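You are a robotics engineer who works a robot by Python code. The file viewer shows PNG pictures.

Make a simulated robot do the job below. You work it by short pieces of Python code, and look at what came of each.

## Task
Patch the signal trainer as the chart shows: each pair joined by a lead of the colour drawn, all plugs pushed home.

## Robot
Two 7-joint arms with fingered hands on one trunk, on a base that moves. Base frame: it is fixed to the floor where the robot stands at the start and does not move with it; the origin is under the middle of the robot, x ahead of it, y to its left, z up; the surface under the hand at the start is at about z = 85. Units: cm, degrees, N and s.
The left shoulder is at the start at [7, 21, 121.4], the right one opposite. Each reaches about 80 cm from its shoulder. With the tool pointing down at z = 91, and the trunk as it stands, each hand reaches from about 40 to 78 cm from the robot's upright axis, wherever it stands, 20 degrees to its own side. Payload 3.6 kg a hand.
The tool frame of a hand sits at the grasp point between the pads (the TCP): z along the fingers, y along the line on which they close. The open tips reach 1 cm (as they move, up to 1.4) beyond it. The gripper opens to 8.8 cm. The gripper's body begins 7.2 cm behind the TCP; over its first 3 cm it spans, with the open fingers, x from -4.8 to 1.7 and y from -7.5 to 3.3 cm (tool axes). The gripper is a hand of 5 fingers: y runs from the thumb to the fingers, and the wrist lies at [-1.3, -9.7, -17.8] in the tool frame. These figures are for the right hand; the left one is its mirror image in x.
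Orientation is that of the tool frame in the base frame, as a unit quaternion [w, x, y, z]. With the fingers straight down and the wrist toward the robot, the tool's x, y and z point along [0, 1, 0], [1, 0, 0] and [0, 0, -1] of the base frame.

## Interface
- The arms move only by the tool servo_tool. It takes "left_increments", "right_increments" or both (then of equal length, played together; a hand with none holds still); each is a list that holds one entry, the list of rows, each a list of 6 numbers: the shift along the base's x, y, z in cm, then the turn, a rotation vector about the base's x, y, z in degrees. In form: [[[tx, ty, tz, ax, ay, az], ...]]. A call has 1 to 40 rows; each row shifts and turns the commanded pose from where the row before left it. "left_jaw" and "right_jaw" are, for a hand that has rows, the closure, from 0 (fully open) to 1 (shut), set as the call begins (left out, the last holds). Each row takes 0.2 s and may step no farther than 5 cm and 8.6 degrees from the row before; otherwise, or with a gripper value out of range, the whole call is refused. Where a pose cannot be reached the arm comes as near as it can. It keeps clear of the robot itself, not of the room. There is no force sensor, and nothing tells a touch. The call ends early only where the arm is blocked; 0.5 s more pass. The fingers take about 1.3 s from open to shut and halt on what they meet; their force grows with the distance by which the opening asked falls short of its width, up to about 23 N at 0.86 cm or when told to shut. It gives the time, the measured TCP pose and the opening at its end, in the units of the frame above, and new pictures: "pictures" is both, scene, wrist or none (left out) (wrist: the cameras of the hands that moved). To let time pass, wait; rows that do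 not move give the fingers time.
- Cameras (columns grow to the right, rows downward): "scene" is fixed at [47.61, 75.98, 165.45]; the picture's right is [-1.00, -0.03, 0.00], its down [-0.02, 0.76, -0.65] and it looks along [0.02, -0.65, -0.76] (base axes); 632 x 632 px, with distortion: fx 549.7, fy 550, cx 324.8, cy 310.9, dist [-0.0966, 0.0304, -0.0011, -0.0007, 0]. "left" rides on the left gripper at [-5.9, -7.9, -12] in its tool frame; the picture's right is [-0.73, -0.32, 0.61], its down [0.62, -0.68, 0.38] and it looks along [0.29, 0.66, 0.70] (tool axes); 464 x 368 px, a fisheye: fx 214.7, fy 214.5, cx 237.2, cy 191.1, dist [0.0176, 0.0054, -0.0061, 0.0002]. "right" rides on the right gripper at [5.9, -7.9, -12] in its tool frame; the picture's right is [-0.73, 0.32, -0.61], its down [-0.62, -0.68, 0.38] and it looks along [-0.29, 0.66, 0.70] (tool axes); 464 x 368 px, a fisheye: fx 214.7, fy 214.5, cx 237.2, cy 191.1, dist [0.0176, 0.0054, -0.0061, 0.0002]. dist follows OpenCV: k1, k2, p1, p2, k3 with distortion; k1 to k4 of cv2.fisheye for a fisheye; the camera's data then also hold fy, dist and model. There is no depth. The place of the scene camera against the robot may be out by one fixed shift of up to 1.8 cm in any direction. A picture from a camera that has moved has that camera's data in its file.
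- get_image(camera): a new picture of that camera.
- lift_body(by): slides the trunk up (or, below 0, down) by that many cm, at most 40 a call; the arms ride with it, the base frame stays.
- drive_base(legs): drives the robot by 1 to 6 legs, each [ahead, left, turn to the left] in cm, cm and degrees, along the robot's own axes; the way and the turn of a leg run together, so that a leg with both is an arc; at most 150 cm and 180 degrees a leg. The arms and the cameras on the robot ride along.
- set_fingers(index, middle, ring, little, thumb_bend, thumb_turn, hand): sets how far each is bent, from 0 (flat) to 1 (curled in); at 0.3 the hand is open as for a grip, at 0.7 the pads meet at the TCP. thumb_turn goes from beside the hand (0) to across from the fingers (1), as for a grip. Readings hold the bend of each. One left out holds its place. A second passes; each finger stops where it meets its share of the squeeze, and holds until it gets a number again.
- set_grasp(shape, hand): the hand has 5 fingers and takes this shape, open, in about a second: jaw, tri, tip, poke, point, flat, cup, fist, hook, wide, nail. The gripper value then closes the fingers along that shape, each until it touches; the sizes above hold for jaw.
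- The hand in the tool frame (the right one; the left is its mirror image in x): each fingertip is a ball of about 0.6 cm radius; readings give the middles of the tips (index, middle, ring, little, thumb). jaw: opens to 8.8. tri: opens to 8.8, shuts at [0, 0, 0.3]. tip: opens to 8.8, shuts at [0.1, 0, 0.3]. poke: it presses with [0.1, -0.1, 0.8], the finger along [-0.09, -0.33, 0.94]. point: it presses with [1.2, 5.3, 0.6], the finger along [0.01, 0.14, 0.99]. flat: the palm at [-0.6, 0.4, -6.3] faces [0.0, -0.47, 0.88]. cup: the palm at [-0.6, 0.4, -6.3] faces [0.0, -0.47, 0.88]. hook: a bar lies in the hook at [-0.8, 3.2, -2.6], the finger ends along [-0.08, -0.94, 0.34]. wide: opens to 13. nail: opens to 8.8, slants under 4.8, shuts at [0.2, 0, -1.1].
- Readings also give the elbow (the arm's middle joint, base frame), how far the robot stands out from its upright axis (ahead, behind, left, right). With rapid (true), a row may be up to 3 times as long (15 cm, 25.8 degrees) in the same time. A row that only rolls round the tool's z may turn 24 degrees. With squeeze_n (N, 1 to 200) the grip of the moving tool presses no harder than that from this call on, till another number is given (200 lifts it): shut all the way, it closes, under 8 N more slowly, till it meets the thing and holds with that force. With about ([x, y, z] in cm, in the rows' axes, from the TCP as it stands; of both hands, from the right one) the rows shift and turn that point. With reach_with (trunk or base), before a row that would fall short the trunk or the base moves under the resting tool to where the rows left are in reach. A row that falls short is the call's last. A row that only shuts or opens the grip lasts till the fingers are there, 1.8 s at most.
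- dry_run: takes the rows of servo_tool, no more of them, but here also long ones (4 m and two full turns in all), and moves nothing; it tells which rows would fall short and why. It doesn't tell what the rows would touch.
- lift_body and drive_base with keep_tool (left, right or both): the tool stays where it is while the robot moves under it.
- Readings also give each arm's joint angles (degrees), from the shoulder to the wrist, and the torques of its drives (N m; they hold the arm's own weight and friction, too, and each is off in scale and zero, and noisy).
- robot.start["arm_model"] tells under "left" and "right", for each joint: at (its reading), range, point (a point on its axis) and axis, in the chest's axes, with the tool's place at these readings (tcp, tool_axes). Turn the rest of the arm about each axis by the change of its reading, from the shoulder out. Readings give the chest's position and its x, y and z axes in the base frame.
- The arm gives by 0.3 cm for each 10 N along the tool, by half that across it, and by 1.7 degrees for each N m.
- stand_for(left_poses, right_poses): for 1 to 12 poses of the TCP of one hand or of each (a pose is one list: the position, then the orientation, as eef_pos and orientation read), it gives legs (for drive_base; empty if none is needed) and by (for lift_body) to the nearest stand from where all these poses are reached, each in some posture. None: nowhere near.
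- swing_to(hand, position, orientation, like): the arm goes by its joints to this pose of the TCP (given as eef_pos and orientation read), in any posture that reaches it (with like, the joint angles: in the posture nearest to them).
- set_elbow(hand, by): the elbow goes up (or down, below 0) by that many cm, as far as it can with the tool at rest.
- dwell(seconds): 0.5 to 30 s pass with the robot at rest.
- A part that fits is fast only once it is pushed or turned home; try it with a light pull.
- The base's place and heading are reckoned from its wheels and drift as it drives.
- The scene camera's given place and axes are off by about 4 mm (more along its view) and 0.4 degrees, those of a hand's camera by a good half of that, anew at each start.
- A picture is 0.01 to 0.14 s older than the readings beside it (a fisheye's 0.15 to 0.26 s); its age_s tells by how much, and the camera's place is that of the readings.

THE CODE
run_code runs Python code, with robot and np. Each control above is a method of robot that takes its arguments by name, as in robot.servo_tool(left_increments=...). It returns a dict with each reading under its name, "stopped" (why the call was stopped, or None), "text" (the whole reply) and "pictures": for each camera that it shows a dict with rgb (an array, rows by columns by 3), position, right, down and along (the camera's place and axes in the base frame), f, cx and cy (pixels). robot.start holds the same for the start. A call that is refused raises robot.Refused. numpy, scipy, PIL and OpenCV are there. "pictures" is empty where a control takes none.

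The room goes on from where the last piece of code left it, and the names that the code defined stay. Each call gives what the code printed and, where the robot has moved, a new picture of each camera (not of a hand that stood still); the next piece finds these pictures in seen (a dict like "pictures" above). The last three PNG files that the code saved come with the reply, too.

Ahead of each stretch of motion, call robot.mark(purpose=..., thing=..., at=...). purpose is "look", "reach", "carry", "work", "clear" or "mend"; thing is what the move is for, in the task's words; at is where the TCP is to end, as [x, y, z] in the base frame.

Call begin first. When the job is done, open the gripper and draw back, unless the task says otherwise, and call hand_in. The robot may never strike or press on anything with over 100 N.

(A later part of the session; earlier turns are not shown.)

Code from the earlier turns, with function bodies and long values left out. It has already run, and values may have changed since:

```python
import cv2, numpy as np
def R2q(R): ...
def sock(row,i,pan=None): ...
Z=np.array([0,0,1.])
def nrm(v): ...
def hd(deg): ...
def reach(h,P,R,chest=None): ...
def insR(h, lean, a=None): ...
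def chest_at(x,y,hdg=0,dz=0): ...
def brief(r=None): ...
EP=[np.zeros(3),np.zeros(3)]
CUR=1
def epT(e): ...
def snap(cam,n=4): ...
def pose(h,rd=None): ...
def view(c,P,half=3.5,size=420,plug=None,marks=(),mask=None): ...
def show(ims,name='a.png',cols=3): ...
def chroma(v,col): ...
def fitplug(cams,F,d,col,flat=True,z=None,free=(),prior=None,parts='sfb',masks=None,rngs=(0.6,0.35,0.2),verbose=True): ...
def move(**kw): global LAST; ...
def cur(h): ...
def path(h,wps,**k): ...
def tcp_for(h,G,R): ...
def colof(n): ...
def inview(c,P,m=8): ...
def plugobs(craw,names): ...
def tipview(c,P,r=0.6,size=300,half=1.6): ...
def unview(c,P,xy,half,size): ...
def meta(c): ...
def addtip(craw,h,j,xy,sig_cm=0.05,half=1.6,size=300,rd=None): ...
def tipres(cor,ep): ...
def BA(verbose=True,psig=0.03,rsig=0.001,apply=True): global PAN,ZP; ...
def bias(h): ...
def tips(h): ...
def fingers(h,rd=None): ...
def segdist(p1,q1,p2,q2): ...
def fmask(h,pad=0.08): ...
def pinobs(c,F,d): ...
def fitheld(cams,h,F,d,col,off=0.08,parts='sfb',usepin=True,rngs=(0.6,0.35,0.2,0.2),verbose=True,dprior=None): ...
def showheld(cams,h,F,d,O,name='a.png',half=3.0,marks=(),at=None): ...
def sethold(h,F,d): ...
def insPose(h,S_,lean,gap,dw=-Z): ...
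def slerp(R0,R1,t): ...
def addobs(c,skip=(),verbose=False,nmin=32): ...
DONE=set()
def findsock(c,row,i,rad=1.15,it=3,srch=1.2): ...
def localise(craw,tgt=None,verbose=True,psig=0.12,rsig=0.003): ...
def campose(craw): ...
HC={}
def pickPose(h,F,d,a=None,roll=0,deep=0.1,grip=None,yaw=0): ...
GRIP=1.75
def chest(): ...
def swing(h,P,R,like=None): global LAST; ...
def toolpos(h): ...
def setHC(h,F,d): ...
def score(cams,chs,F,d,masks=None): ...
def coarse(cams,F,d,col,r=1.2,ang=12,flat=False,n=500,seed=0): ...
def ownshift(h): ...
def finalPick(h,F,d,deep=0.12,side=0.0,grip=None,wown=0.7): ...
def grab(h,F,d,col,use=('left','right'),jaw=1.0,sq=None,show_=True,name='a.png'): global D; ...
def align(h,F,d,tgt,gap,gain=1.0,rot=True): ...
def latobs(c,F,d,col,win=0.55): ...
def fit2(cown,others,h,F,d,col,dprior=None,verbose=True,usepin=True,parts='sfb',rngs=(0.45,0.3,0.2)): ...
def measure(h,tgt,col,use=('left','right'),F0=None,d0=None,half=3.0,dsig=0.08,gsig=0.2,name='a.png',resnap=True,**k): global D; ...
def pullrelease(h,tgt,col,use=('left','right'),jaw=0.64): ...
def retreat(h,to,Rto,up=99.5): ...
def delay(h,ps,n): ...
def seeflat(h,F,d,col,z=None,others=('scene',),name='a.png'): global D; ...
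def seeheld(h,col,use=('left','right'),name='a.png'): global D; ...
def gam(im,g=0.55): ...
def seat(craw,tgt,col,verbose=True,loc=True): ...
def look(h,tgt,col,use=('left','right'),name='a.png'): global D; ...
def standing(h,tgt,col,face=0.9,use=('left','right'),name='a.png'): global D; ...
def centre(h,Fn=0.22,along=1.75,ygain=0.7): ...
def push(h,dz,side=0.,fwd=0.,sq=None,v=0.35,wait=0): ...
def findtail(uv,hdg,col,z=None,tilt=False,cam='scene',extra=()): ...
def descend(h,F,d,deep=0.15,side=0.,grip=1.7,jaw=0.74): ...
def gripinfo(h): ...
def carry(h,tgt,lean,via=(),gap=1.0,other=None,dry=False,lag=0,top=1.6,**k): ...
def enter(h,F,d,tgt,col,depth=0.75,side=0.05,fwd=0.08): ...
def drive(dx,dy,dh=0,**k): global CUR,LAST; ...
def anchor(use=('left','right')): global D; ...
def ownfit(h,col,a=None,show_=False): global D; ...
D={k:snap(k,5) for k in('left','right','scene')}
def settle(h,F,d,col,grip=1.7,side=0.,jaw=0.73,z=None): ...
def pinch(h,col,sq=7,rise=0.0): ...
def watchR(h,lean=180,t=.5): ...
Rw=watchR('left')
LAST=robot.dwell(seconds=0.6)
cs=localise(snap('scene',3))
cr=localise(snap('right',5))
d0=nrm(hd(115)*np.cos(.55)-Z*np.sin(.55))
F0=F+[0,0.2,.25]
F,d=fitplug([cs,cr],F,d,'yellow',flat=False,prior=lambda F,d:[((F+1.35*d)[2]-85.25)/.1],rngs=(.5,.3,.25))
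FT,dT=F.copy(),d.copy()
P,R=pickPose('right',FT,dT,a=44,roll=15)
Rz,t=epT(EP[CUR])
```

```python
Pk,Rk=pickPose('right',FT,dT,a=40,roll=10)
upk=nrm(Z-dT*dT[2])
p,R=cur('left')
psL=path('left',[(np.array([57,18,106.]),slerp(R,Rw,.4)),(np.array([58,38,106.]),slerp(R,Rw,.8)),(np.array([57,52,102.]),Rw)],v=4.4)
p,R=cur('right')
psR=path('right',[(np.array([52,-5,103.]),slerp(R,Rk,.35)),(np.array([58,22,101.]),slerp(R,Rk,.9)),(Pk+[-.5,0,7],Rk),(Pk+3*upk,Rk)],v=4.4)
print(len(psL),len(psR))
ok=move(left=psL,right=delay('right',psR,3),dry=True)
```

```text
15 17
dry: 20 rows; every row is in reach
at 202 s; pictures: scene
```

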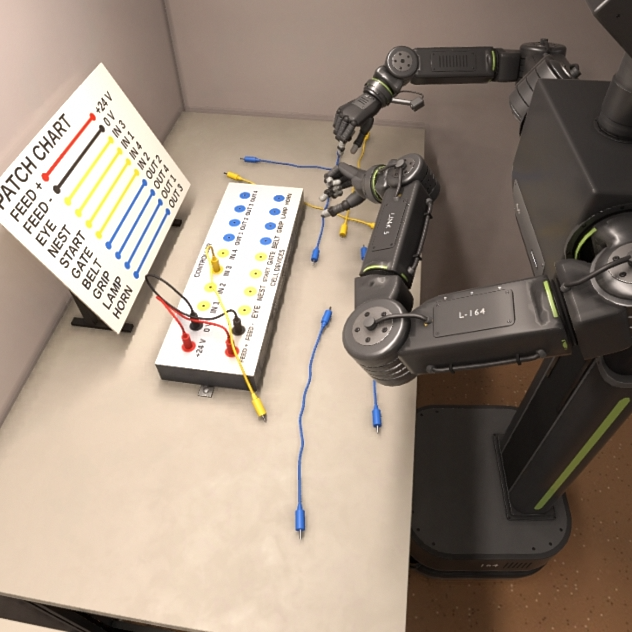

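```python
robot.mark(purpose="reach",thing="free plug of the yellow lead",at=Pk.tolist())
move(left=psL,right=delay('right',psR,3),right_jaw=0.66); brief()
def seetilt(h,F,d,col,others=('scene',),name='a.png'):
    global D
    D={k:snap(k,5) for k in (h,)+tuple(others)}; cams=[localise(D[k],verbose=False) for k in D]
    F,d,O=fitheld(cams,h,F,d,col,off=0.15,rngs=(.45,.3,.2),dprior=(d,0.1),verbose=False)
    print('  F',F,'d',d.round(3).tolist(),'hdg %.1f dip %.1f'%(np.degrees(np.arctan2(d[1],d[0])),np.degrees(np.arcsin(d[2]))),'pin z %.2f'%(F+1.4*d)[2],'offs',np.round(O,2).tolist())
    showheld(cams,h,F,d,O,name,half=3.5,marks=tips(h),at=F-GRIP*d)
    print('  ownshift',ownshift(h),'yaw off %.1f'%np.degrees(np.arcsin(d@pose(h)[1][:,1])),'a %.1f'%np.degrees(np.arcsin(d@pose(h)[1][:,2])))
    return F,d
F,d=seetilt('right',FT,dT,'yellow',('left','scene'))
```

```text
left n 20 at [ 57.1   52.04 102.06] err [0.1  0.04 0.06] [-0.21 -0.18  0.2 ] open 3.26 elbow [17.34, 65.93, 120.79] stopped None
right n 20 at [60.23 31.67 89.41] err [ 0.09  0.24 -0.32] [-0.13 -0.02  0.36] open 2.84 elbow [44.32, -6.64, 114.62] stopped None
t 207.1 stopped None base [7.3, 13.93, 0.0] chest z 121.22
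left [56.96, 51.47, 102.06] open 3.26 q [45.8, 90.5, -56.1, 103.8, 130.4, -33.5, -58.4] elbow [17.34, 65.93, 120.79]
right [59.98, 31.09, 89.41] open 2.84 q [79.4, 3.9, -106.2, 80.8, 41.1, -37.4, 72.0] elbow [44.32, -6.64, 114.62]
  F [60.07 31.37 86.04] d [-0.477, 0.79, -0.386] hdg 121.1 dip -22.7 pin z 85.50 offs [[-0.03, -0.03, -0.03], [0.12, -0.05, 0.1], [-0.07, 0.09, -0.06]]
  ownshift [ 0.05 -0.19  0.28] yaw off 1.1 a 33.3
at 207 s; pictures: scene, right, left, a.png
```

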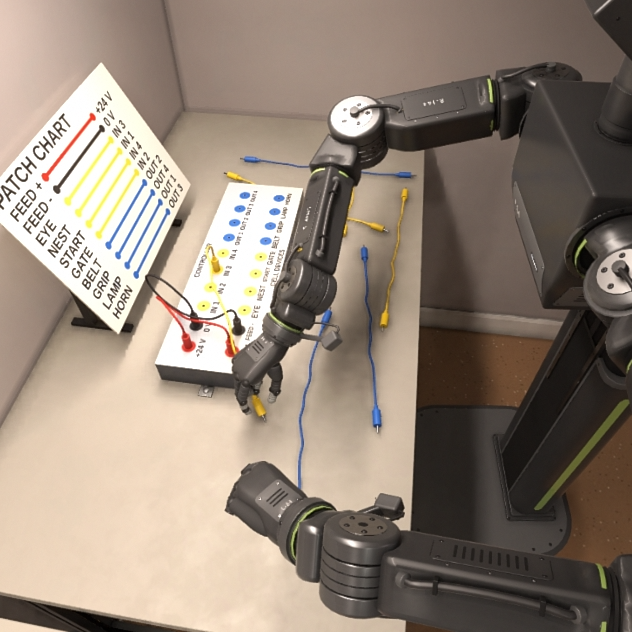

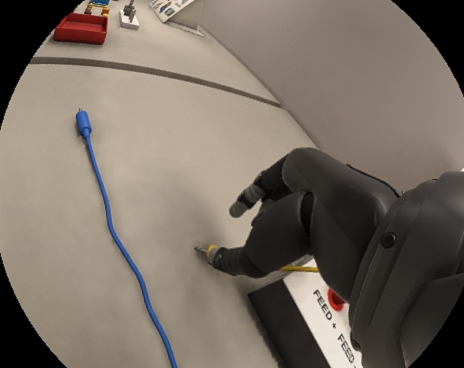

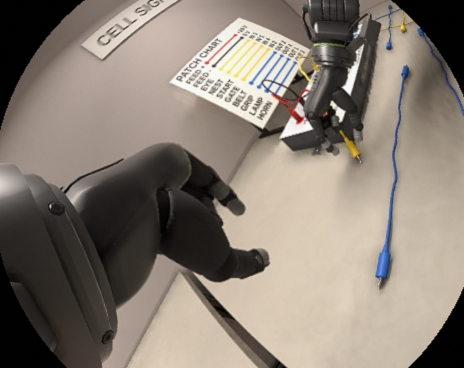

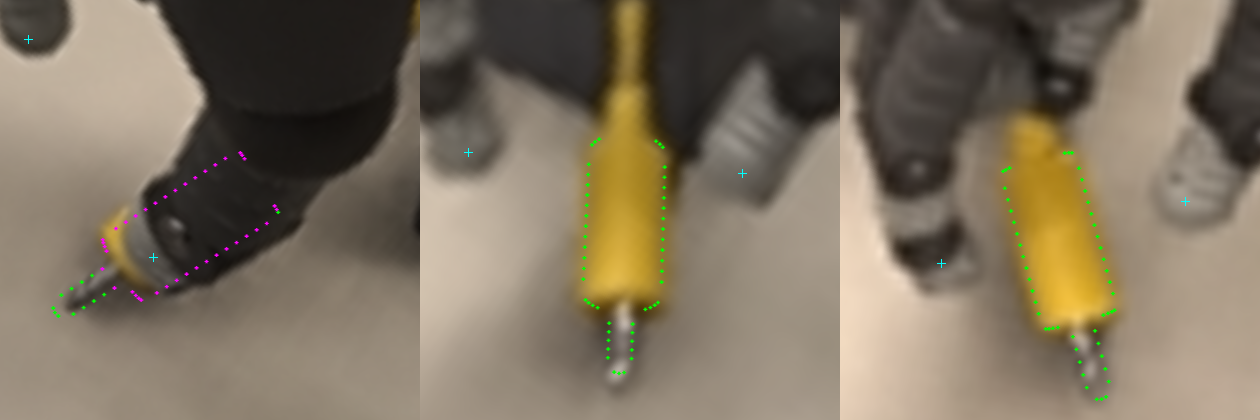

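```python
d=nrm(hd(121)*np.cos(np.radians(28))-Z*np.sin(np.radians(28))); F=np.array([60.05,31.42,86.05])
descend('right',F,d,deep=-0.25,jaw=0.72)
F,d=seetilt('right',F,d,'yellow',('left','scene')); setHC('right',F,d); gripinfo('right'); print(HC['right'])
```

```text
right n 8 at [60.64 30.12 87.36] err [-0.07  0.05 -0.11] [-0.38 -0.27  0.32] open 2.43 elbow [44.15, -7.31, 113.7] stopped None
  tips z [87.44 86.82] axis z 86.85 lag [-0.15 -0.19  0.21]
  F [60.18 31.83 85.8 ] d [-0.464, 0.708, -0.532] hdg 123.2 dip -32.2 pin z 85.05 offs [[0.06, 0.08, -0.03], [0.05, -0.19, 0.06], [-0.15, 0.04, -0.03]]
  ownshift [ 0.11 -0.05  0.06] yaw off -2.3 a 41.9
  grip: tips [[0.04, 1.83, 0.21], [-0.01, -1.94, 0.25]] along 2.21 F.n 0.50 a 41.8 yaw -2.3 opening 2.43
(array([1.45, 0.32, 1.96]), array([ 0.74, -0.04,  0.67]))
at 209 s; pictures: scene, right, a.png
```

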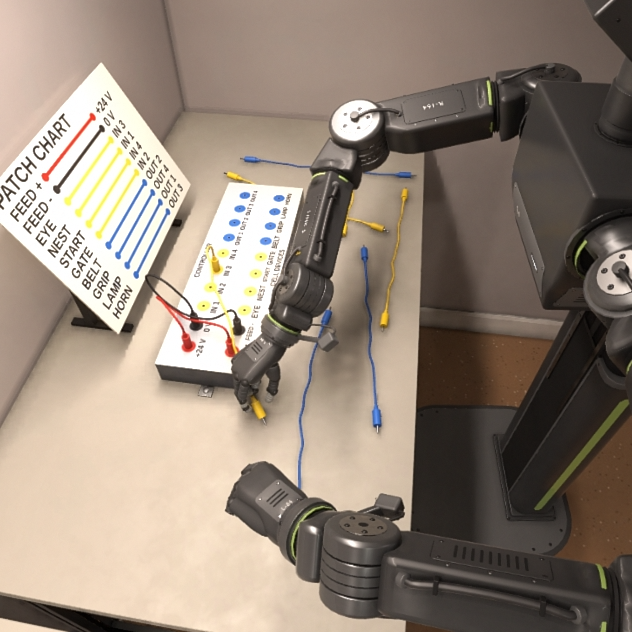

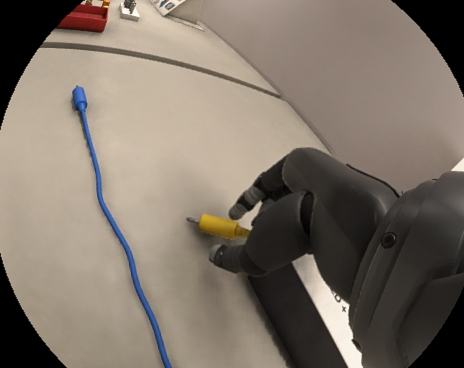

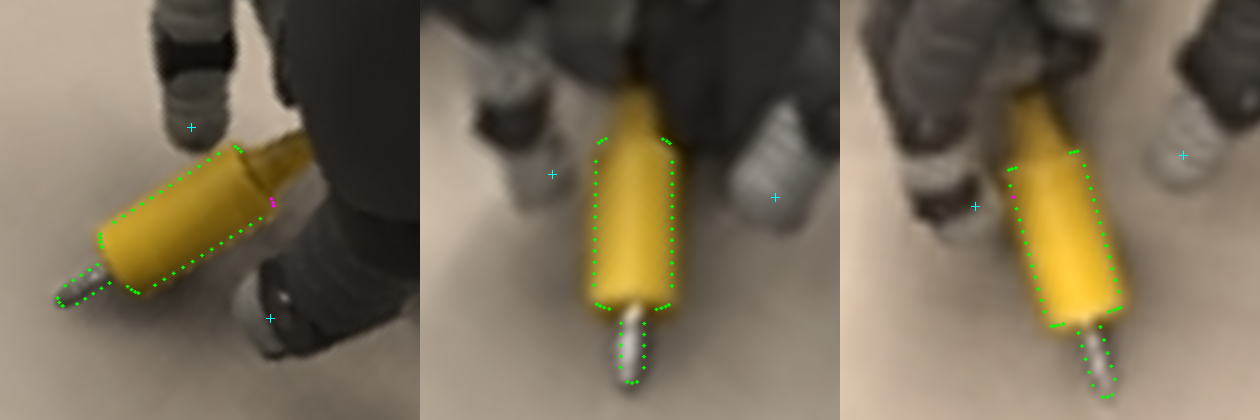

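```python
P,R=centre('right',Fn=0.22,along=1.7,ygain=0.8); print(P-cur('right')[0])
move(right=path('right',[(P,R)],v=0.4))
F,d=seetilt('right',F,d,'yellow',('left','scene')); setHC('right',F,d); gripinfo('right'); print(HC['right'])
```

```text
[ 0.19  0.44 -0.43]
right n 4 at [60.83 30.49 86.83] err [-0.06 -0.02 -0.21] [-0.37  0.    0.2 ] open 2.43 elbow [44.27, -6.73, 113.54] stopped None
  F [59.98 32.17 85.79] d [-0.514, 0.774, -0.37] hdg 123.6 dip -21.7 pin z 85.27 offs [[-0.07, -0.02, -0.02], [0.15, -0.09, 0.1], [-0.04, 0.12, -0.07]]
  ownshift [-0.03 -0.03  0.05] yaw off -1.1 a 31.8
  grip: tips [[0.04, 1.83, 0.21], [-0.01, -1.94, 0.25]] along 2.01 F.n 0.35 a 31.7 yaw -1.0 opening 2.43
(array([1.65, 0.16, 1.42]), array([ 0.85, -0.02,  0.52]))
at 211 s; pictures: scene, right, a.png
```

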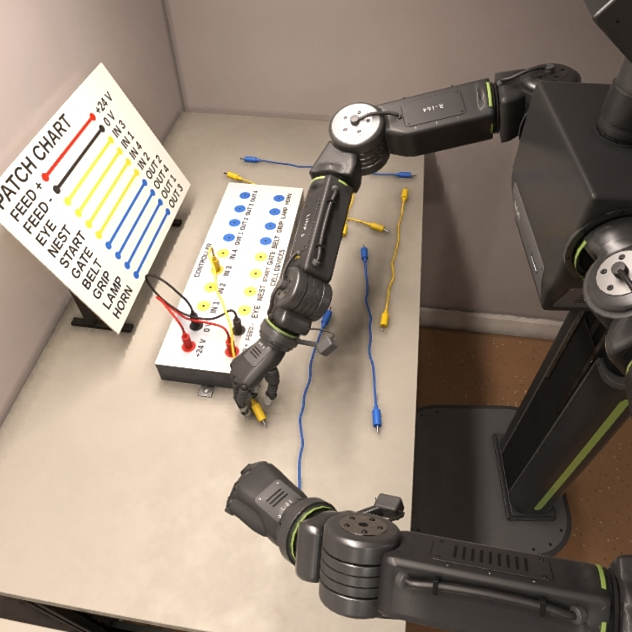

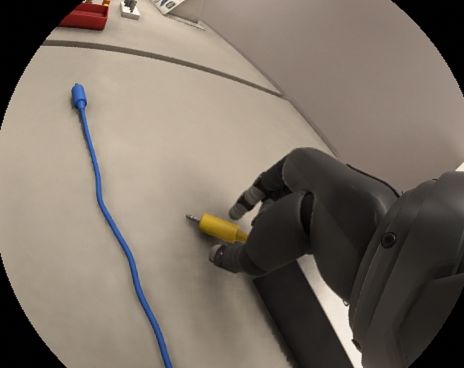

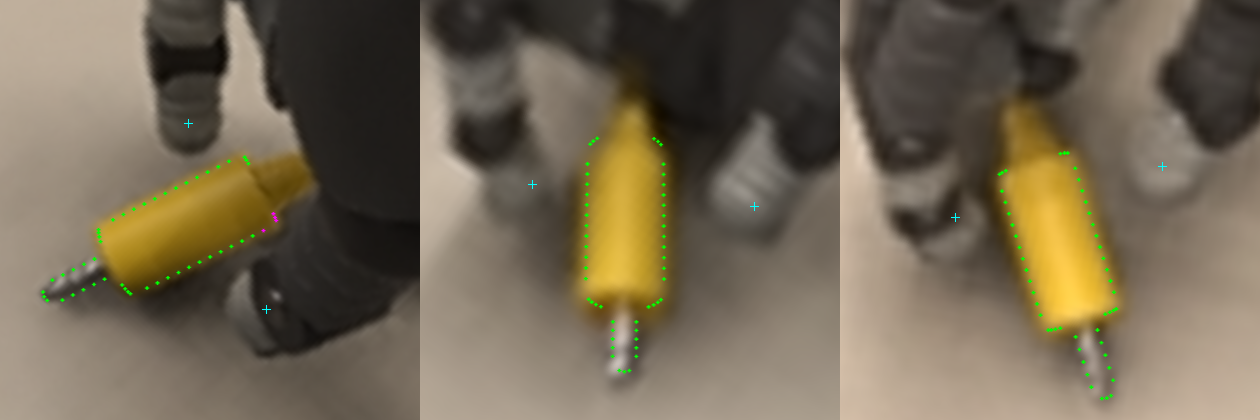

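```python
P,R=centre('right',Fn=0.2,along=1.7,ygain=0.8); print(P-cur('right')[0])
move(right=path('right',[(P,R)],v=0.4))
F,d=seetilt('right',F,d,'yellow',('left','scene')); setHC('right',F,d); gripinfo('right'); print(HC['right'])
Ft,dt=HC['right']; fn=Ft@nrm(Z-dt*dt[2])
if 0.1<fn<0.36:
    F,d=pinch('right','yellow',sq=8)
```

```text
[ 0.07  0.29 -0.21]
right n 3 at [60.94 30.82 86.7 ] err [-0.02  0.01 -0.14] [-0.27 -0.05  0.2 ] open 2.43 elbow [44.25, -6.07, 113.22] stopped None
  F [59.9  32.37 85.8 ] d [-0.54, 0.793, -0.284] hdg 124.3 dip -16.5 pin z 85.40 offs [[-0.06, 0.0, -0.01], [0.16, -0.13, 0.1], [-0.05, 0.12, -0.09]]
  ownshift [-0.13 -0.09 -0.04] yaw off -1.0 a 26.5
  grip: tips [[0.04, 1.83, 0.21], [-0.01, -1.94, 0.25]] along 1.92 F.n 0.32 a 26.5 yaw -1.0 opening 2.43
(array([1.68, 0.09, 1.19]), array([ 0.9 , -0.02,  0.45]))
right n 1 at [60.95 30.84 86.71] err [-0.01  0.03 -0.13] [-0.27 -0.05  0.2 ] open 0.27 elbow [44.25, -6.07, 113.22] stopped None
  grip: tips [[0.01, 0.99, 0.37], [-0.02, -0.99, 0.27]] along 2.02 F.n -0.18 a 26.6 yaw -4.8 opening 0.27
at 217 s; pictures: scene, right, a.png
```

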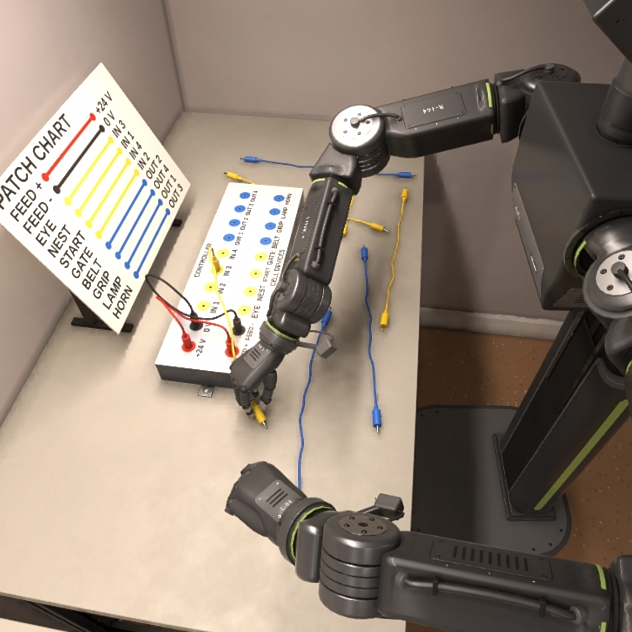

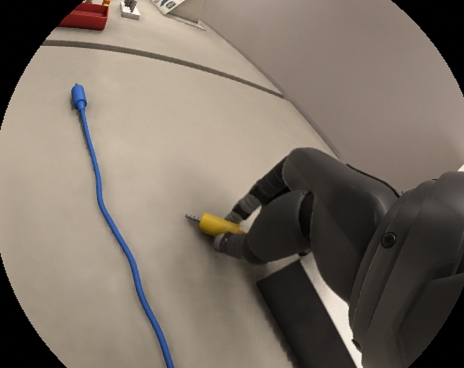

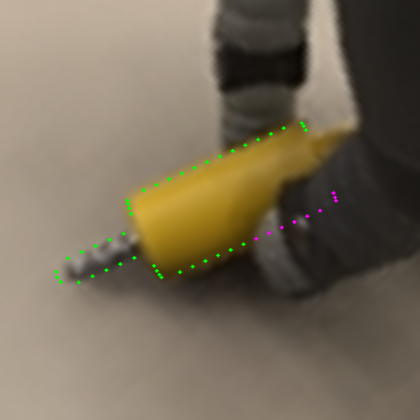

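```python
F,d=seetilt('right',F,d,'yellow',('left','scene')); setHC('right',F,d); gripinfo('right'); print(HC['right'])
print(LAST['text'][-1500:])
```

```text
F [59.86 32.45 85.85] d [-0.563, 0.757, -0.333] hdg 126.6 dip -19.4 pin z 85.38 offs [[-0.1, -0.01, -0.05], [0.19, -0.09, 0.15], [-0.03, 0.11, -0.06]]
  ownshift [-0.13 -0.09 -0.05] yaw off -3.6 a 29.1
  grip: tips [[0.01, 0.99, 0.37], [-0.02, -0.99, 0.27]] along 1.95 F.n 0.16 a 29.1 yaw -3.6 opening 0.27
(array([1.77, 0.09, 1.16]), array([ 0.87, -0.06,  0.49]))
time_s: 217.1
left_eef_pos: [56.99, 51.49, 102.05]
left_orientation: [0.142, 0.907, 0.383, 0.105]
left_opening: 3.26
left_shape: tip
left_bend: [0.55, 0.93, 0.95, 0.96, 0.55, 1.0]
left_fingertips: [[-0.01, 2.15, 0.28], [0.64, -0.38, -4.03], [2.06, -0.64, -4.63], [3.14, -0.72, -5.21], [0.07, -2.38, 0.26]]
left_joint angles: [46.0, 90.6, -55.9, 103.9, 130.2, -33.8, -57.9]
left_joint torques: [4.29, 9.37, 5.77, 0.02, 0.48, 0.46, 0.05]
left_elbow: [17.03, 65.83, 120.72]
right_eef_pos: [60.7, 30.26, 86.71]
right_orientation: [-0.043, 0.449, 0.886, 0.106]
right_opening: 0.27
right_shape: tip
right_bend: [0.64, 0.97, 0.99, 1.0, 0.69, 1.0]
right_fingertips: [[0.01, 0.99, 0.37], [-0.7, -0.3, -4.51], [-2.08, -0.65, -5.08], [-2.95, -0.61, -5.56], [-0.02, -0.99, 0.27]]
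right_joint angles: [77.0, 3.6, -107.8, 76.9, 39.7, -33.8, 71.5]
right_joint torques: [10.49, -1.37, 3.94, 0.37, -0.13, 0.09, -0.05]
right_elbow: [44.25, -6.07, 113.22]
right joints allow a turn about the tool's z of: [80.0, -30.0]
trunk travel left (down, up): [-74.8, 19.2]
robot x, y, heading: [7.3, 13.93, 0.0]
stands out: [57.8, 26.7, 58.2, 27.1]
chest position: [7.64, 14.37, 121.05]
chest axes: [[1.0, -0.0036, -0.0026], [0.0036, 1.0, -0.002], [0.0026, 0.002, 1.0]]
at 221 s; pictures: a.png
```

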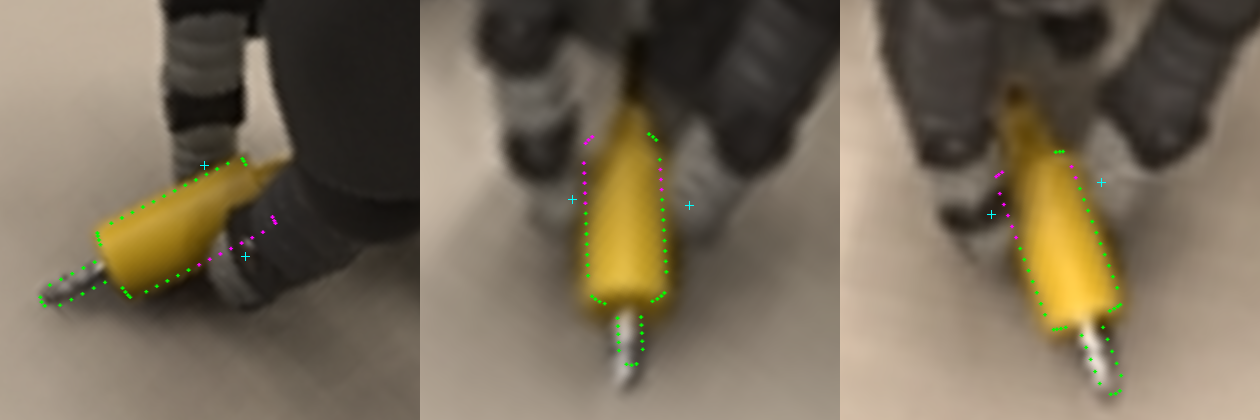

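```python
p,R=cur('right')
robot.mark(purpose="carry",thing="yellow plug to EYE",at=(sock(0,2)+[0,0,4]).tolist())
move(right=path('right',[(p+[0,-.2,1.2],R),(p+[0,-1.5,5],R)],v=1.0))
F,d=seeheld('right','yellow',('right','left','scene'))
```

```text
right n 7 at [60.96 29.26 91.63] err [-0.   -0.05 -0.21] [-0.22  0.04  0.31] open 0.25 elbow [44.97, -8.73, 116.46] stopped None
  F [59.85 30.98 90.66] cam-tool [ 1.76 -0.05  1.33] [0.827, -0.064, 0.559]
  grip: tips [[0.01, 0.99, 0.37], [-0.12, -1.05, 0.29]] along 2.06 F.n 0.12 a 34.0 yaw -3.7 opening 0.25
at 223 s; pictures: scene, right, a.png
```

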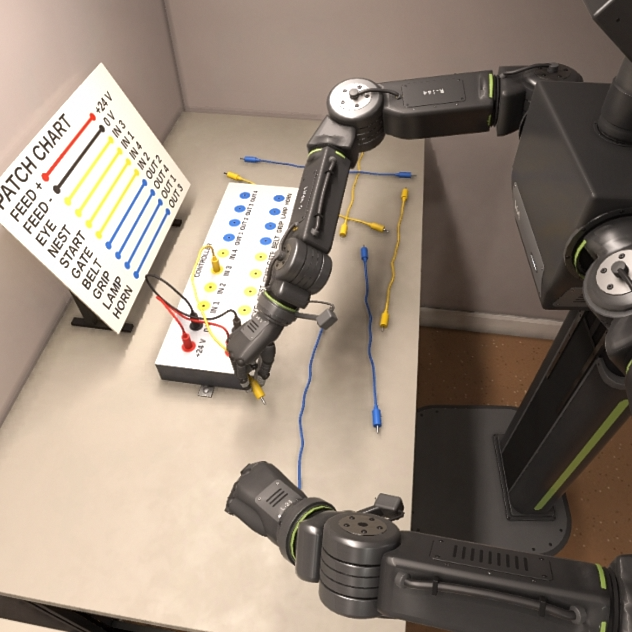

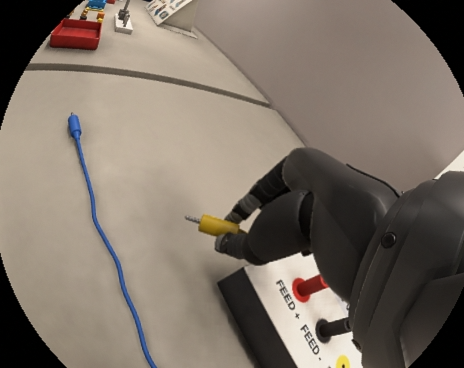

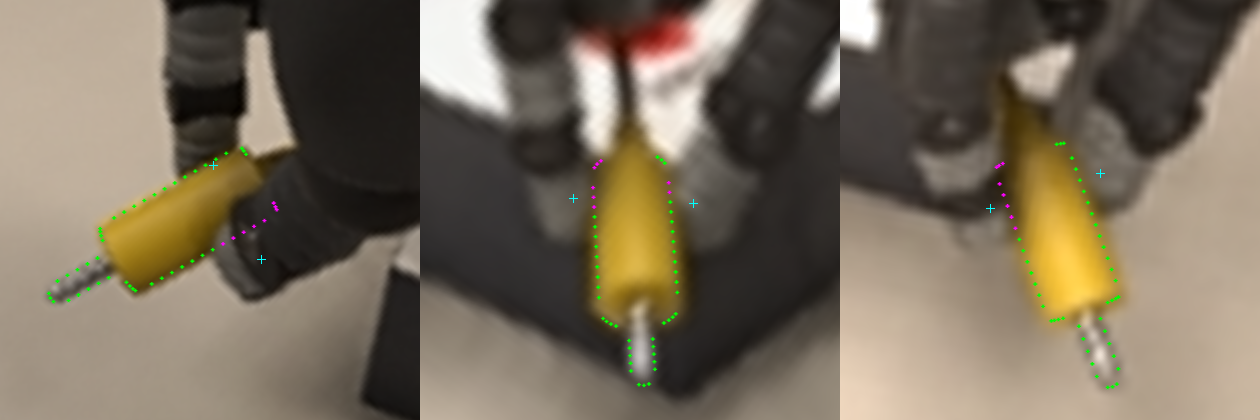

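```python
psL=path('left',[(np.array([55,40,98.]),Rw)],v=2.2)
if carry('right',(0,2),190,via=[((58.5,26,96.5),.25),((58.5,17,98.5),.7)],other=('left',psL),v=2.8,w=6.5):
    F,d=measure('right',(0,2),'yellow')
```

```text
dry: 15 rows; every row is in reach
left n 15 at [55.14 40.14 98.02] err [0.14 0.14 0.02] [-0.15 -0.03  0.2 ] open 3.26 elbow [19.42, 65.05, 117.99] stopped None
right n 15 at [64.57 12.62 94.44] err [-0.11 -0.   -0.28] [-0.26  0.03 -0.13] open 0.25 elbow [40.24, -23.58, 118.56] stopped None
  q [87.5, 37.1, -117.0, 105.3, -13.9, -18.4, 37.4]
  own n 27 med 0.09 sd [0.01 0.01 0.01] [0.7  0.89]
    right p0.3:+0.00 p0.4:+0.01 p0.6:-0.01 p0.7:-0.01 p0.9:-0.00 p1.0:-0.00 p1.2:-0.00
    left b-0.9:-0.01 b-0.7:+0.00 b-0.5:+0.04 b-0.3:+0.04 b-0.1:+0.01 p0.5:-0.03 p0.6:-0.01 p0.8:+0.01 p0.9:+0.00 p1.1:-0.00 p1.2:-0.00
  cam-tool [ 1.68 -0.1   1.23] [0.837, -0.075, 0.542] | TIP-SOCKET [-0.11 -0.1   0.98] face 2.38 tilt [-1.07 -0.87]
  grip: tips [[0.01, 0.99, 0.37], [-0.12, -1.05, 0.29]] along 1.94 F.n 0.12 a 32.8 yaw -4.3 opening 0.25
at 226 s; pictures: scene, right, left, a.png
```

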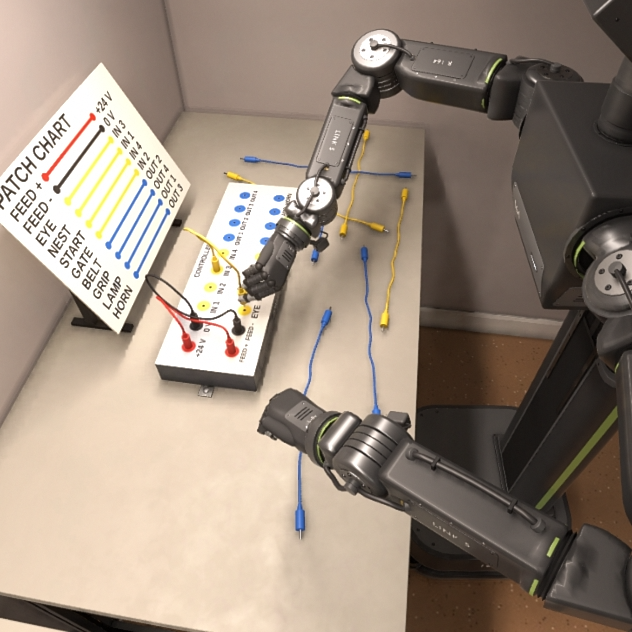

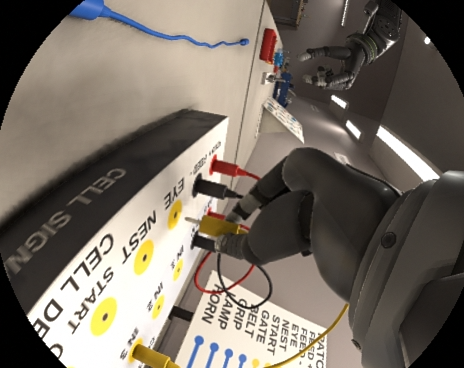

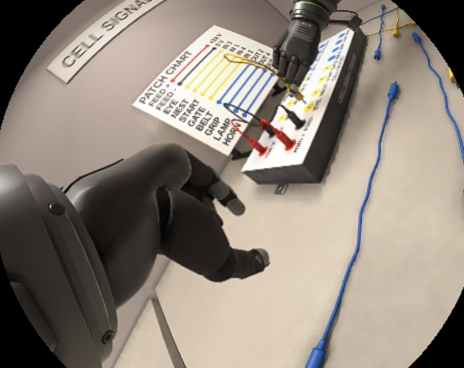

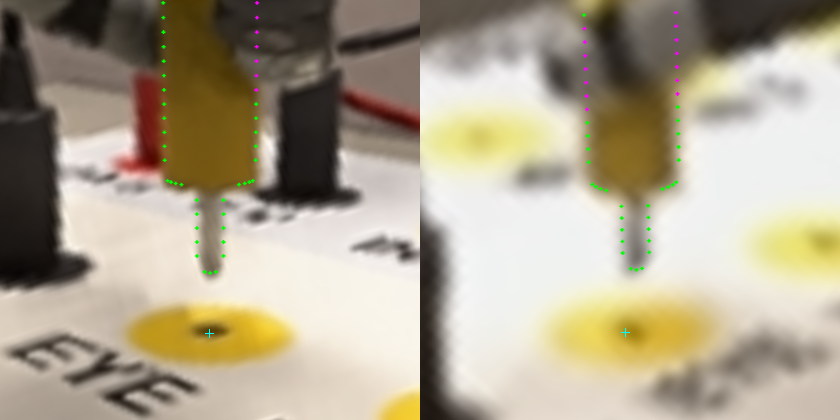

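```python
tgt=(0,2)
move(right=path('right',[align('right',F,d,tgt,0.3,.7)],v=.4,w=3))
F,d=measure('right',tgt,'yellow',dsig=.03,gsig=.06)
```

```text
right n 4 at [64.71 12.57 93.87] err [-0.04 -0.11 -0.17] [ 0.06  0.02 -0.08] open 0.25 elbow [40.07, -23.4, 117.81] stopped None
  own n 28 med 0.19 sd [0.01 0.01 0.01] [0.58 0.71]
    right p0.3:+0.01 p0.4:-0.00 p0.6:+0.00 p0.7:-0.00 p0.9:-0.00 p1.0:-0.00 p1.2:-0.01
    left b-0.9:-0.01 b-0.7:+0.02 b-0.5:-0.00 b-0.3:-0.01 b-0.1:+0.06 p0.5:-0.02 p0.6:+0.01 p0.8:+0.01 p0.9:+0.00 p1.1:-0.01 p1.2:-0.02
  cam-tool [ 1.71 -0.07  1.22] [0.842, -0.059, 0.536] | TIP-SOCKET [0.06 0.09 0.32] face 1.72 tilt [-0.85  0.94]
  grip: tips [[0.01, 0.99, 0.37], [-0.12, -1.05, 0.29]] along 1.97 F.n 0.12 a 32.4 yaw -3.4 opening 0.25
at 228 s; pictures: scene, right, a.png
```

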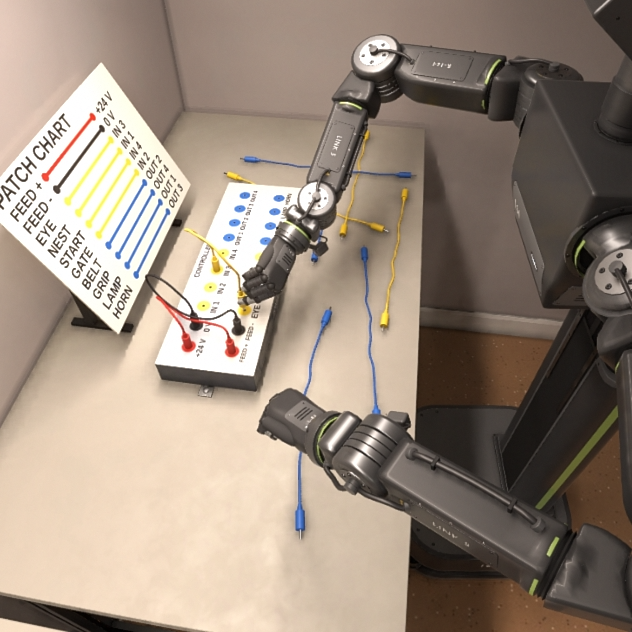

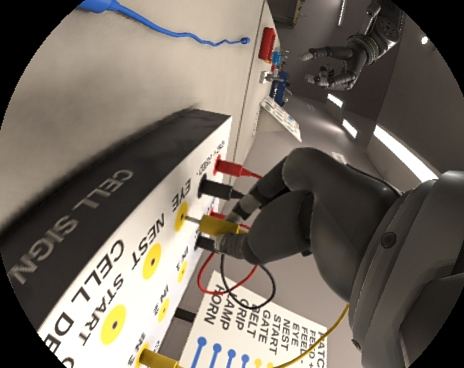

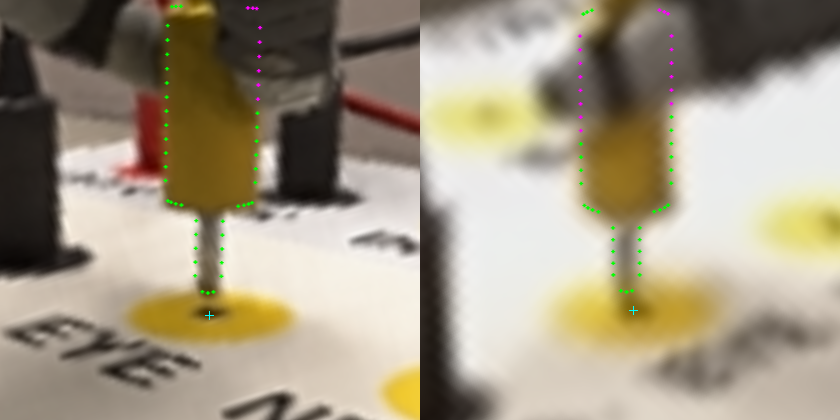

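```python
enter('right',F,d,tgt,'yellow')
```

```text
torques before [9.94, -0.39, 4.92, 0.77] tool [ 0.01 -0.03  3.82]
right n 5 at [64.75 12.42 92.91] err [-0.02 -0.14 -0.06] [ 0.17 -0.13 -0.03] open 0.25 elbow [39.93, -23.61, 116.84] stopped None
  gap by top rim [(-0.5, 0.8, 17), (0.5, -0.24, 10)] view hdg 39
  gap by top rim [(-0.5, 1.0, 9), (0.5, 1.34, 4)] view hdg -54
  tips [[-0.03, 1.07, 0.36], [-0.12, -1.05, 0.29]] torques [7.72, 0.67, 3.78, 0.76] tips-socket [[0.18, 0.93, 2.82], [0.45, -1.17, 2.77]] tool [ 0.01 -0.18  2.91]
at 229 s; pictures: scene, right, a.png
```

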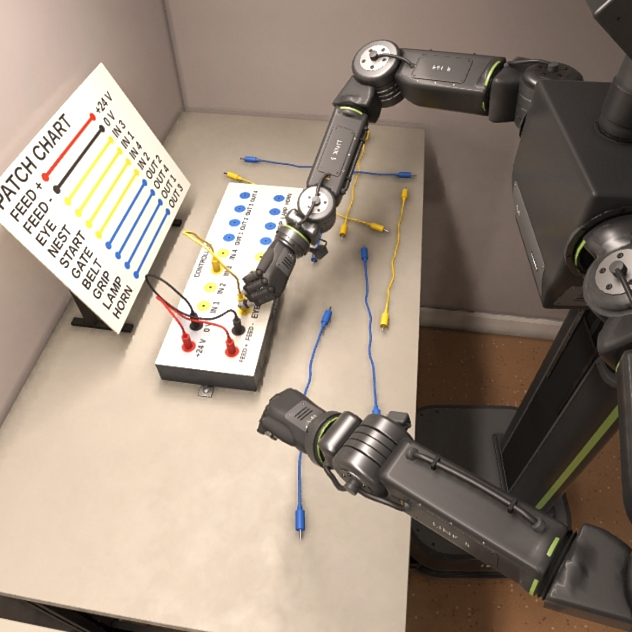

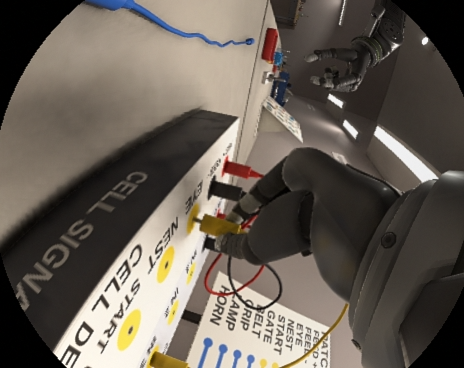

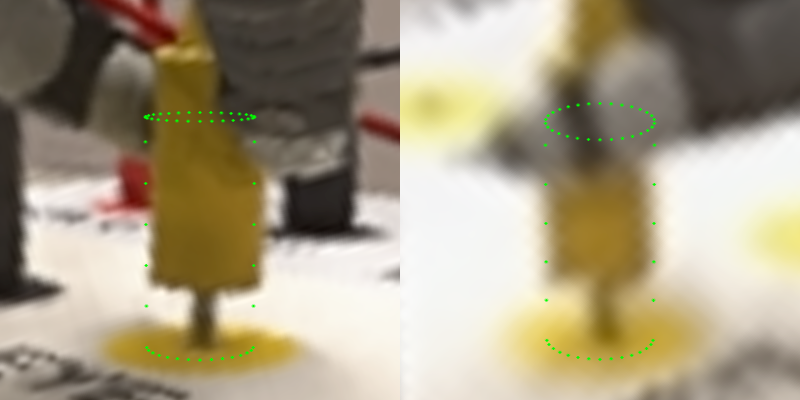

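```python
push('right',1.4,0.3,0.05,sq=200,wait=1)
look('right',tgt,'yellow')
```

```text
right n 7 at [64.63 12.41 91.91] err [-0.23  0.14  0.34] [ 0.39 -0.38  0.06] open 0.19 elbow [39.88, -23.65, 115.33] stopped None
  gap by top rim [(-0.5, 0.18, 28), (0.5, 0.48, 1)] view hdg 39
  gap by top rim [(-0.5, -0.02, 12), (0.5, 0.36, 8)] view hdg -54
  tips [[0.04, 1.15, 0.41], [-0.34, -0.71, 0.12]] torques [5.07, 4.09, -0.2, -1.3] tips-socket [[0.08, 0.94, 1.8], [0.3, -0.94, 2.13]] tool [-0.08 -0.26  1.97]
at 231 s; pictures: scene, right, a.png
```

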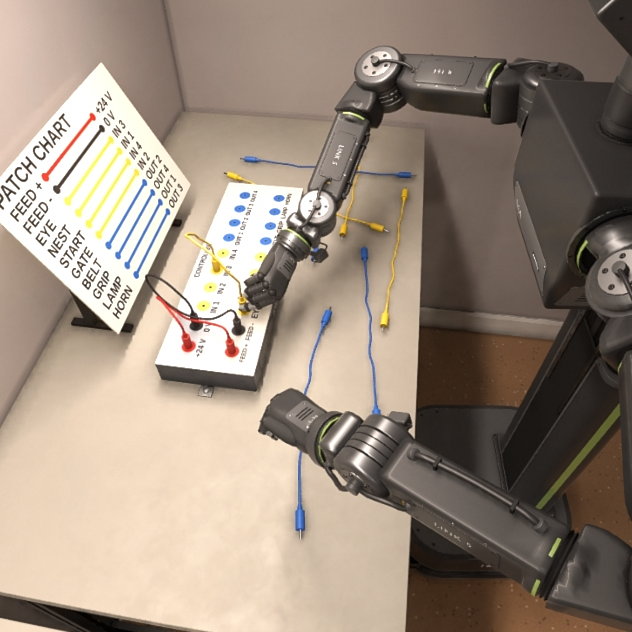

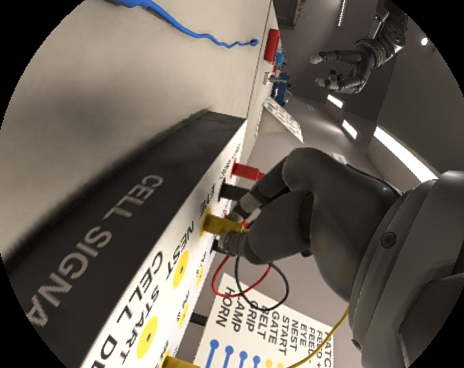

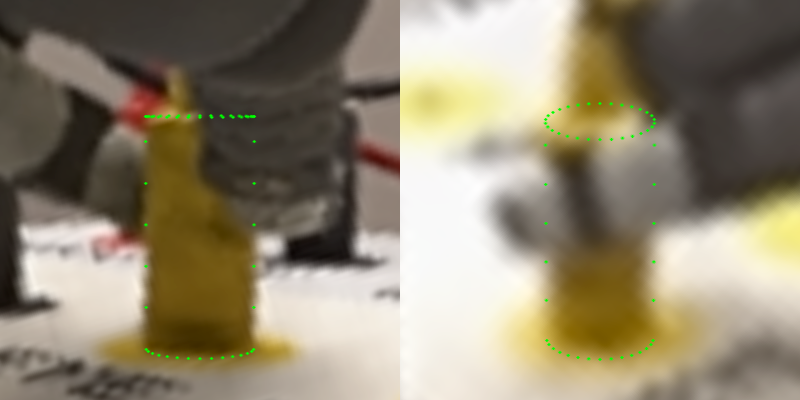

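```python
push('right',0.25,0.05,0.03); print(LAST['right_joint torques'][:4])
pullrelease('right',tgt,'yellow'); DONE.add(tgt)
```

```text
right n 1 at [64.69 12.37 91.82] err [-0.21  0.14  0.5 ] [ 0.49 -0.37  0.12] open 0.19 elbow [39.41, -23.84, 115.17] stopped None
[3.39, 3.7, -0.91, -1.49]
right n 4 at [64.84 12.5  92.09] err [ 0.05  0.17 -0.18] [0.04 0.16 0.17] open 0.18 elbow [39.58, -23.47, 116.36] stopped None
 pull torques [10.41, 2.35, 4.26, 0.33]
right n 1 at [64.72 12.37 92.03] err [-0.07  0.04 -0.24] [-0.1   0.01 -0.04] open 3.29 elbow [39.84, -23.79, 116.06] stopped None
  gap by top rim [(-0.5, 0.26, 22), (0.5, -0.02, 27)] view hdg 40
  gap by top rim [(-0.5, -0.08, 11), (0.5, -0.04, 0)] view hdg -54
  tips [[0.0, 2.23, 0.25], [-0.1, -2.31, 0.18]] torques [9.58, 0.02, 5.04, 1.39] tips-socket [[0.0, 1.83, 1.97], [0.59, -2.67, 1.77]] tool [ 0.09 -0.41  1.95]
at 235 s; pictures: scene, right, a.png
```

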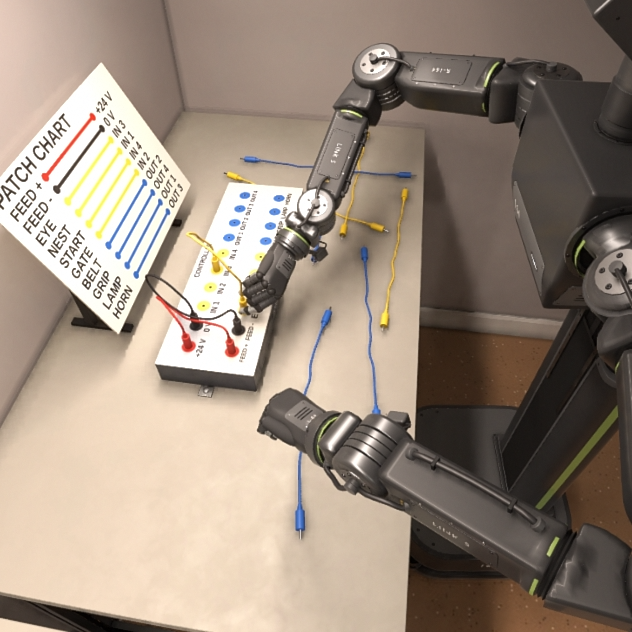

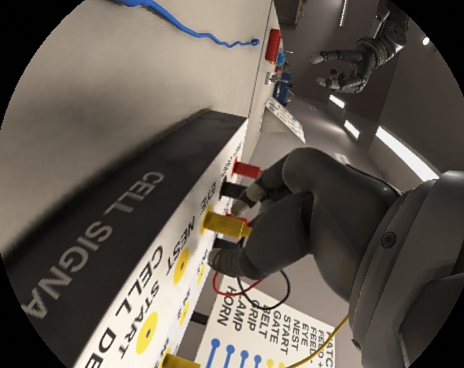

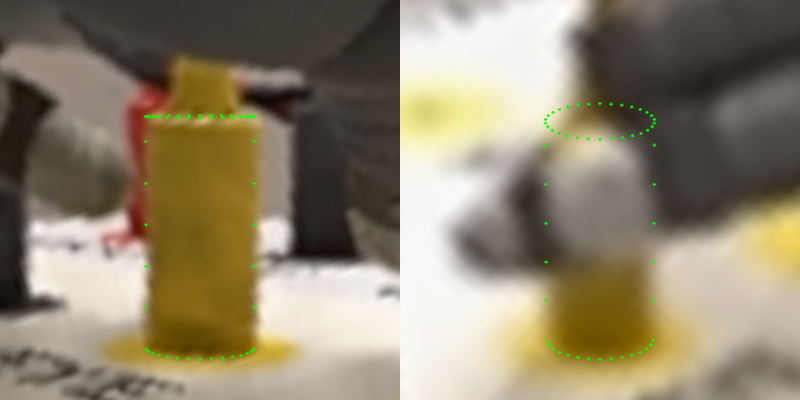

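```python
F,d,im=findtail((327,316),-112,'blue')
cr=localise(snap('right',5)); cl=localise(snap('left',5))
show([im,view(cr,F-1.3*d,4,400,plug=(F,d)),view(cl,F-1.3*d,4,400,plug=(F,d))])
Pk,Rk=pickPose('left',F,d); print(Pk,reach('left',Pk,Rk,chest()))
for lean in (170,180): print(reach('left',sock(0,6)+[0,0,2],insR('left',lean),chest()))
RwR=watchR('right')
print(reach('right',np.array([55,-33,98.]),RwR,chest()))
```

```text
F [49.72  9.1  85.72] d [-0.263, -0.965, -0.0] hdg -105.3 {} n [38] med px [0.11] sd [0.03 0.03 0.  ] [1.07 0.17]
right 4 sockets; own [-0.    0.07 -0.08] [ 0.    0.11 -0.  ] rms 0.06 target []
left 2 sockets; own [-0.08  0.09 -0.06] [ 0.05  0.02 -0.01] rms 0.05 target []
[50.29 10.97 85.82] (array([ 18.8 ,  27.78, -48.37, 111.49,  35.56, -49.26,  51.2 ]), np.float64(0.016812329229703042))
(array([ 67.56,   2.18, -92.59,  78.23,  28.41, -31.92, -15.05]), np.float64(0.01101983088781798))
(array([ 60.  ,  -0.91, -84.39,  78.56,  16.42, -43.94, -10.55]), np.float64(0.005894470224785463))
(array([ 26.58,  91.71, -46.23,  84.89, 155.13, -43.83, -89.29]), np.float64(0.0020206691634962687))
at 235 s; pictures: a.png
```

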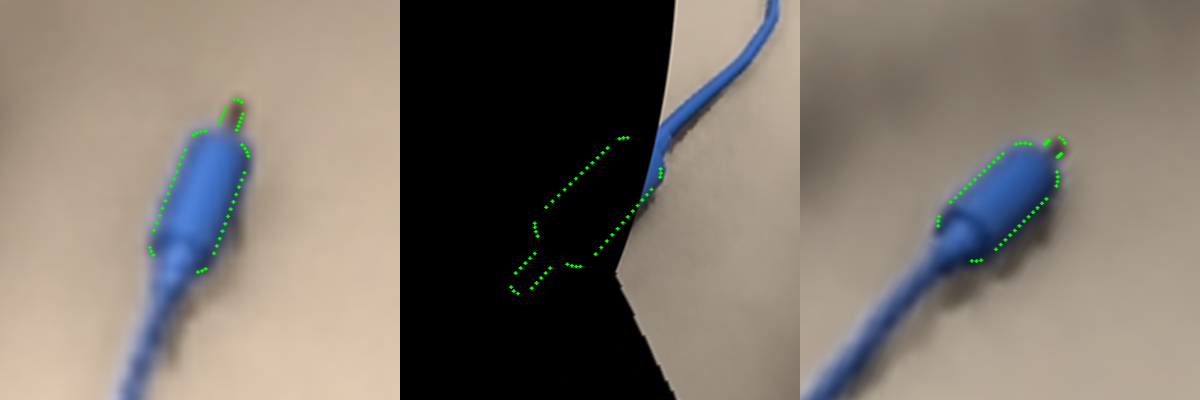

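```python
FT,dT=F.copy(),d.copy()
p,R=cur('right')
psR=path('right',[(p+[-2.5,-.4,2.3],R),(np.array([57.5,7,99.]),slerp(R,RwR,.2)),(np.array([57,-12,100.]),slerp(R,RwR,.7)),(np.array([58,-26,98.]),RwR)],v=4.2)
p,R=cur('left')
psL=path('left',[(np.array([52,24,96.]),slerp(R,Rk,.65)),(Pk+[0,1,4.5],Rk),(Pk+[0,0,1.3],Rk)],v=3.6)
print(len(psR),len(psL))
kw=dict(right=psR,left=delay('left',psL,3))
if move(dry=True,**kw):
    robot.mark(purpose="reach",thing="plug of a blue lead",at=Pk.tolist())
    move(**kw,left_jaw=.66); brief()
    F,d=seeflat('left',FT,dT,'blue',others=('right','scene'))
```

```text
13 11
dry: 14 rows; every row is in reach
left n 14 at [50.3  11.26 87.32] err [0.01 0.29 0.2 ] [0.21 0.32 0.1 ] open 3.07 elbow [29.63, 50.71, 99.37] stopped None
right n 14 at [ 57.96 -26.03  97.81] err [-0.04 -0.03 -0.19] [-0.1   0.15 -0.11] open 3.29 elbow [17.34, -34.81, 108.09] stopped None
t 240.2 stopped None base [7.3, 13.93, 0.0] chest z 121.19
left [49.95, 10.73, 87.32] open 3.07 q [31.9, 35.7, -63.1, 114.1, 34.4, -44.3, 67.0] elbow [29.63, 50.71, 99.37]
right [57.42, -26.6, 97.81] open 3.29 q [0.8, 63.8, 7.4, 94.7, 103.2, -56.7, -53.8] elbow [17.34, -34.81, 108.09]
F [49.74  9.13 85.72] d [-0.283, -0.959, 0.0] hdg -106.5 {} n [26] med px [0.16] sd [0.02 0.02 0.  ] [0.89 0.17]
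  ownshift [ 0.01 -0.17 -0.06] yaw off -1.3
at 240 s; pictures: scene, right, left, a.png
```

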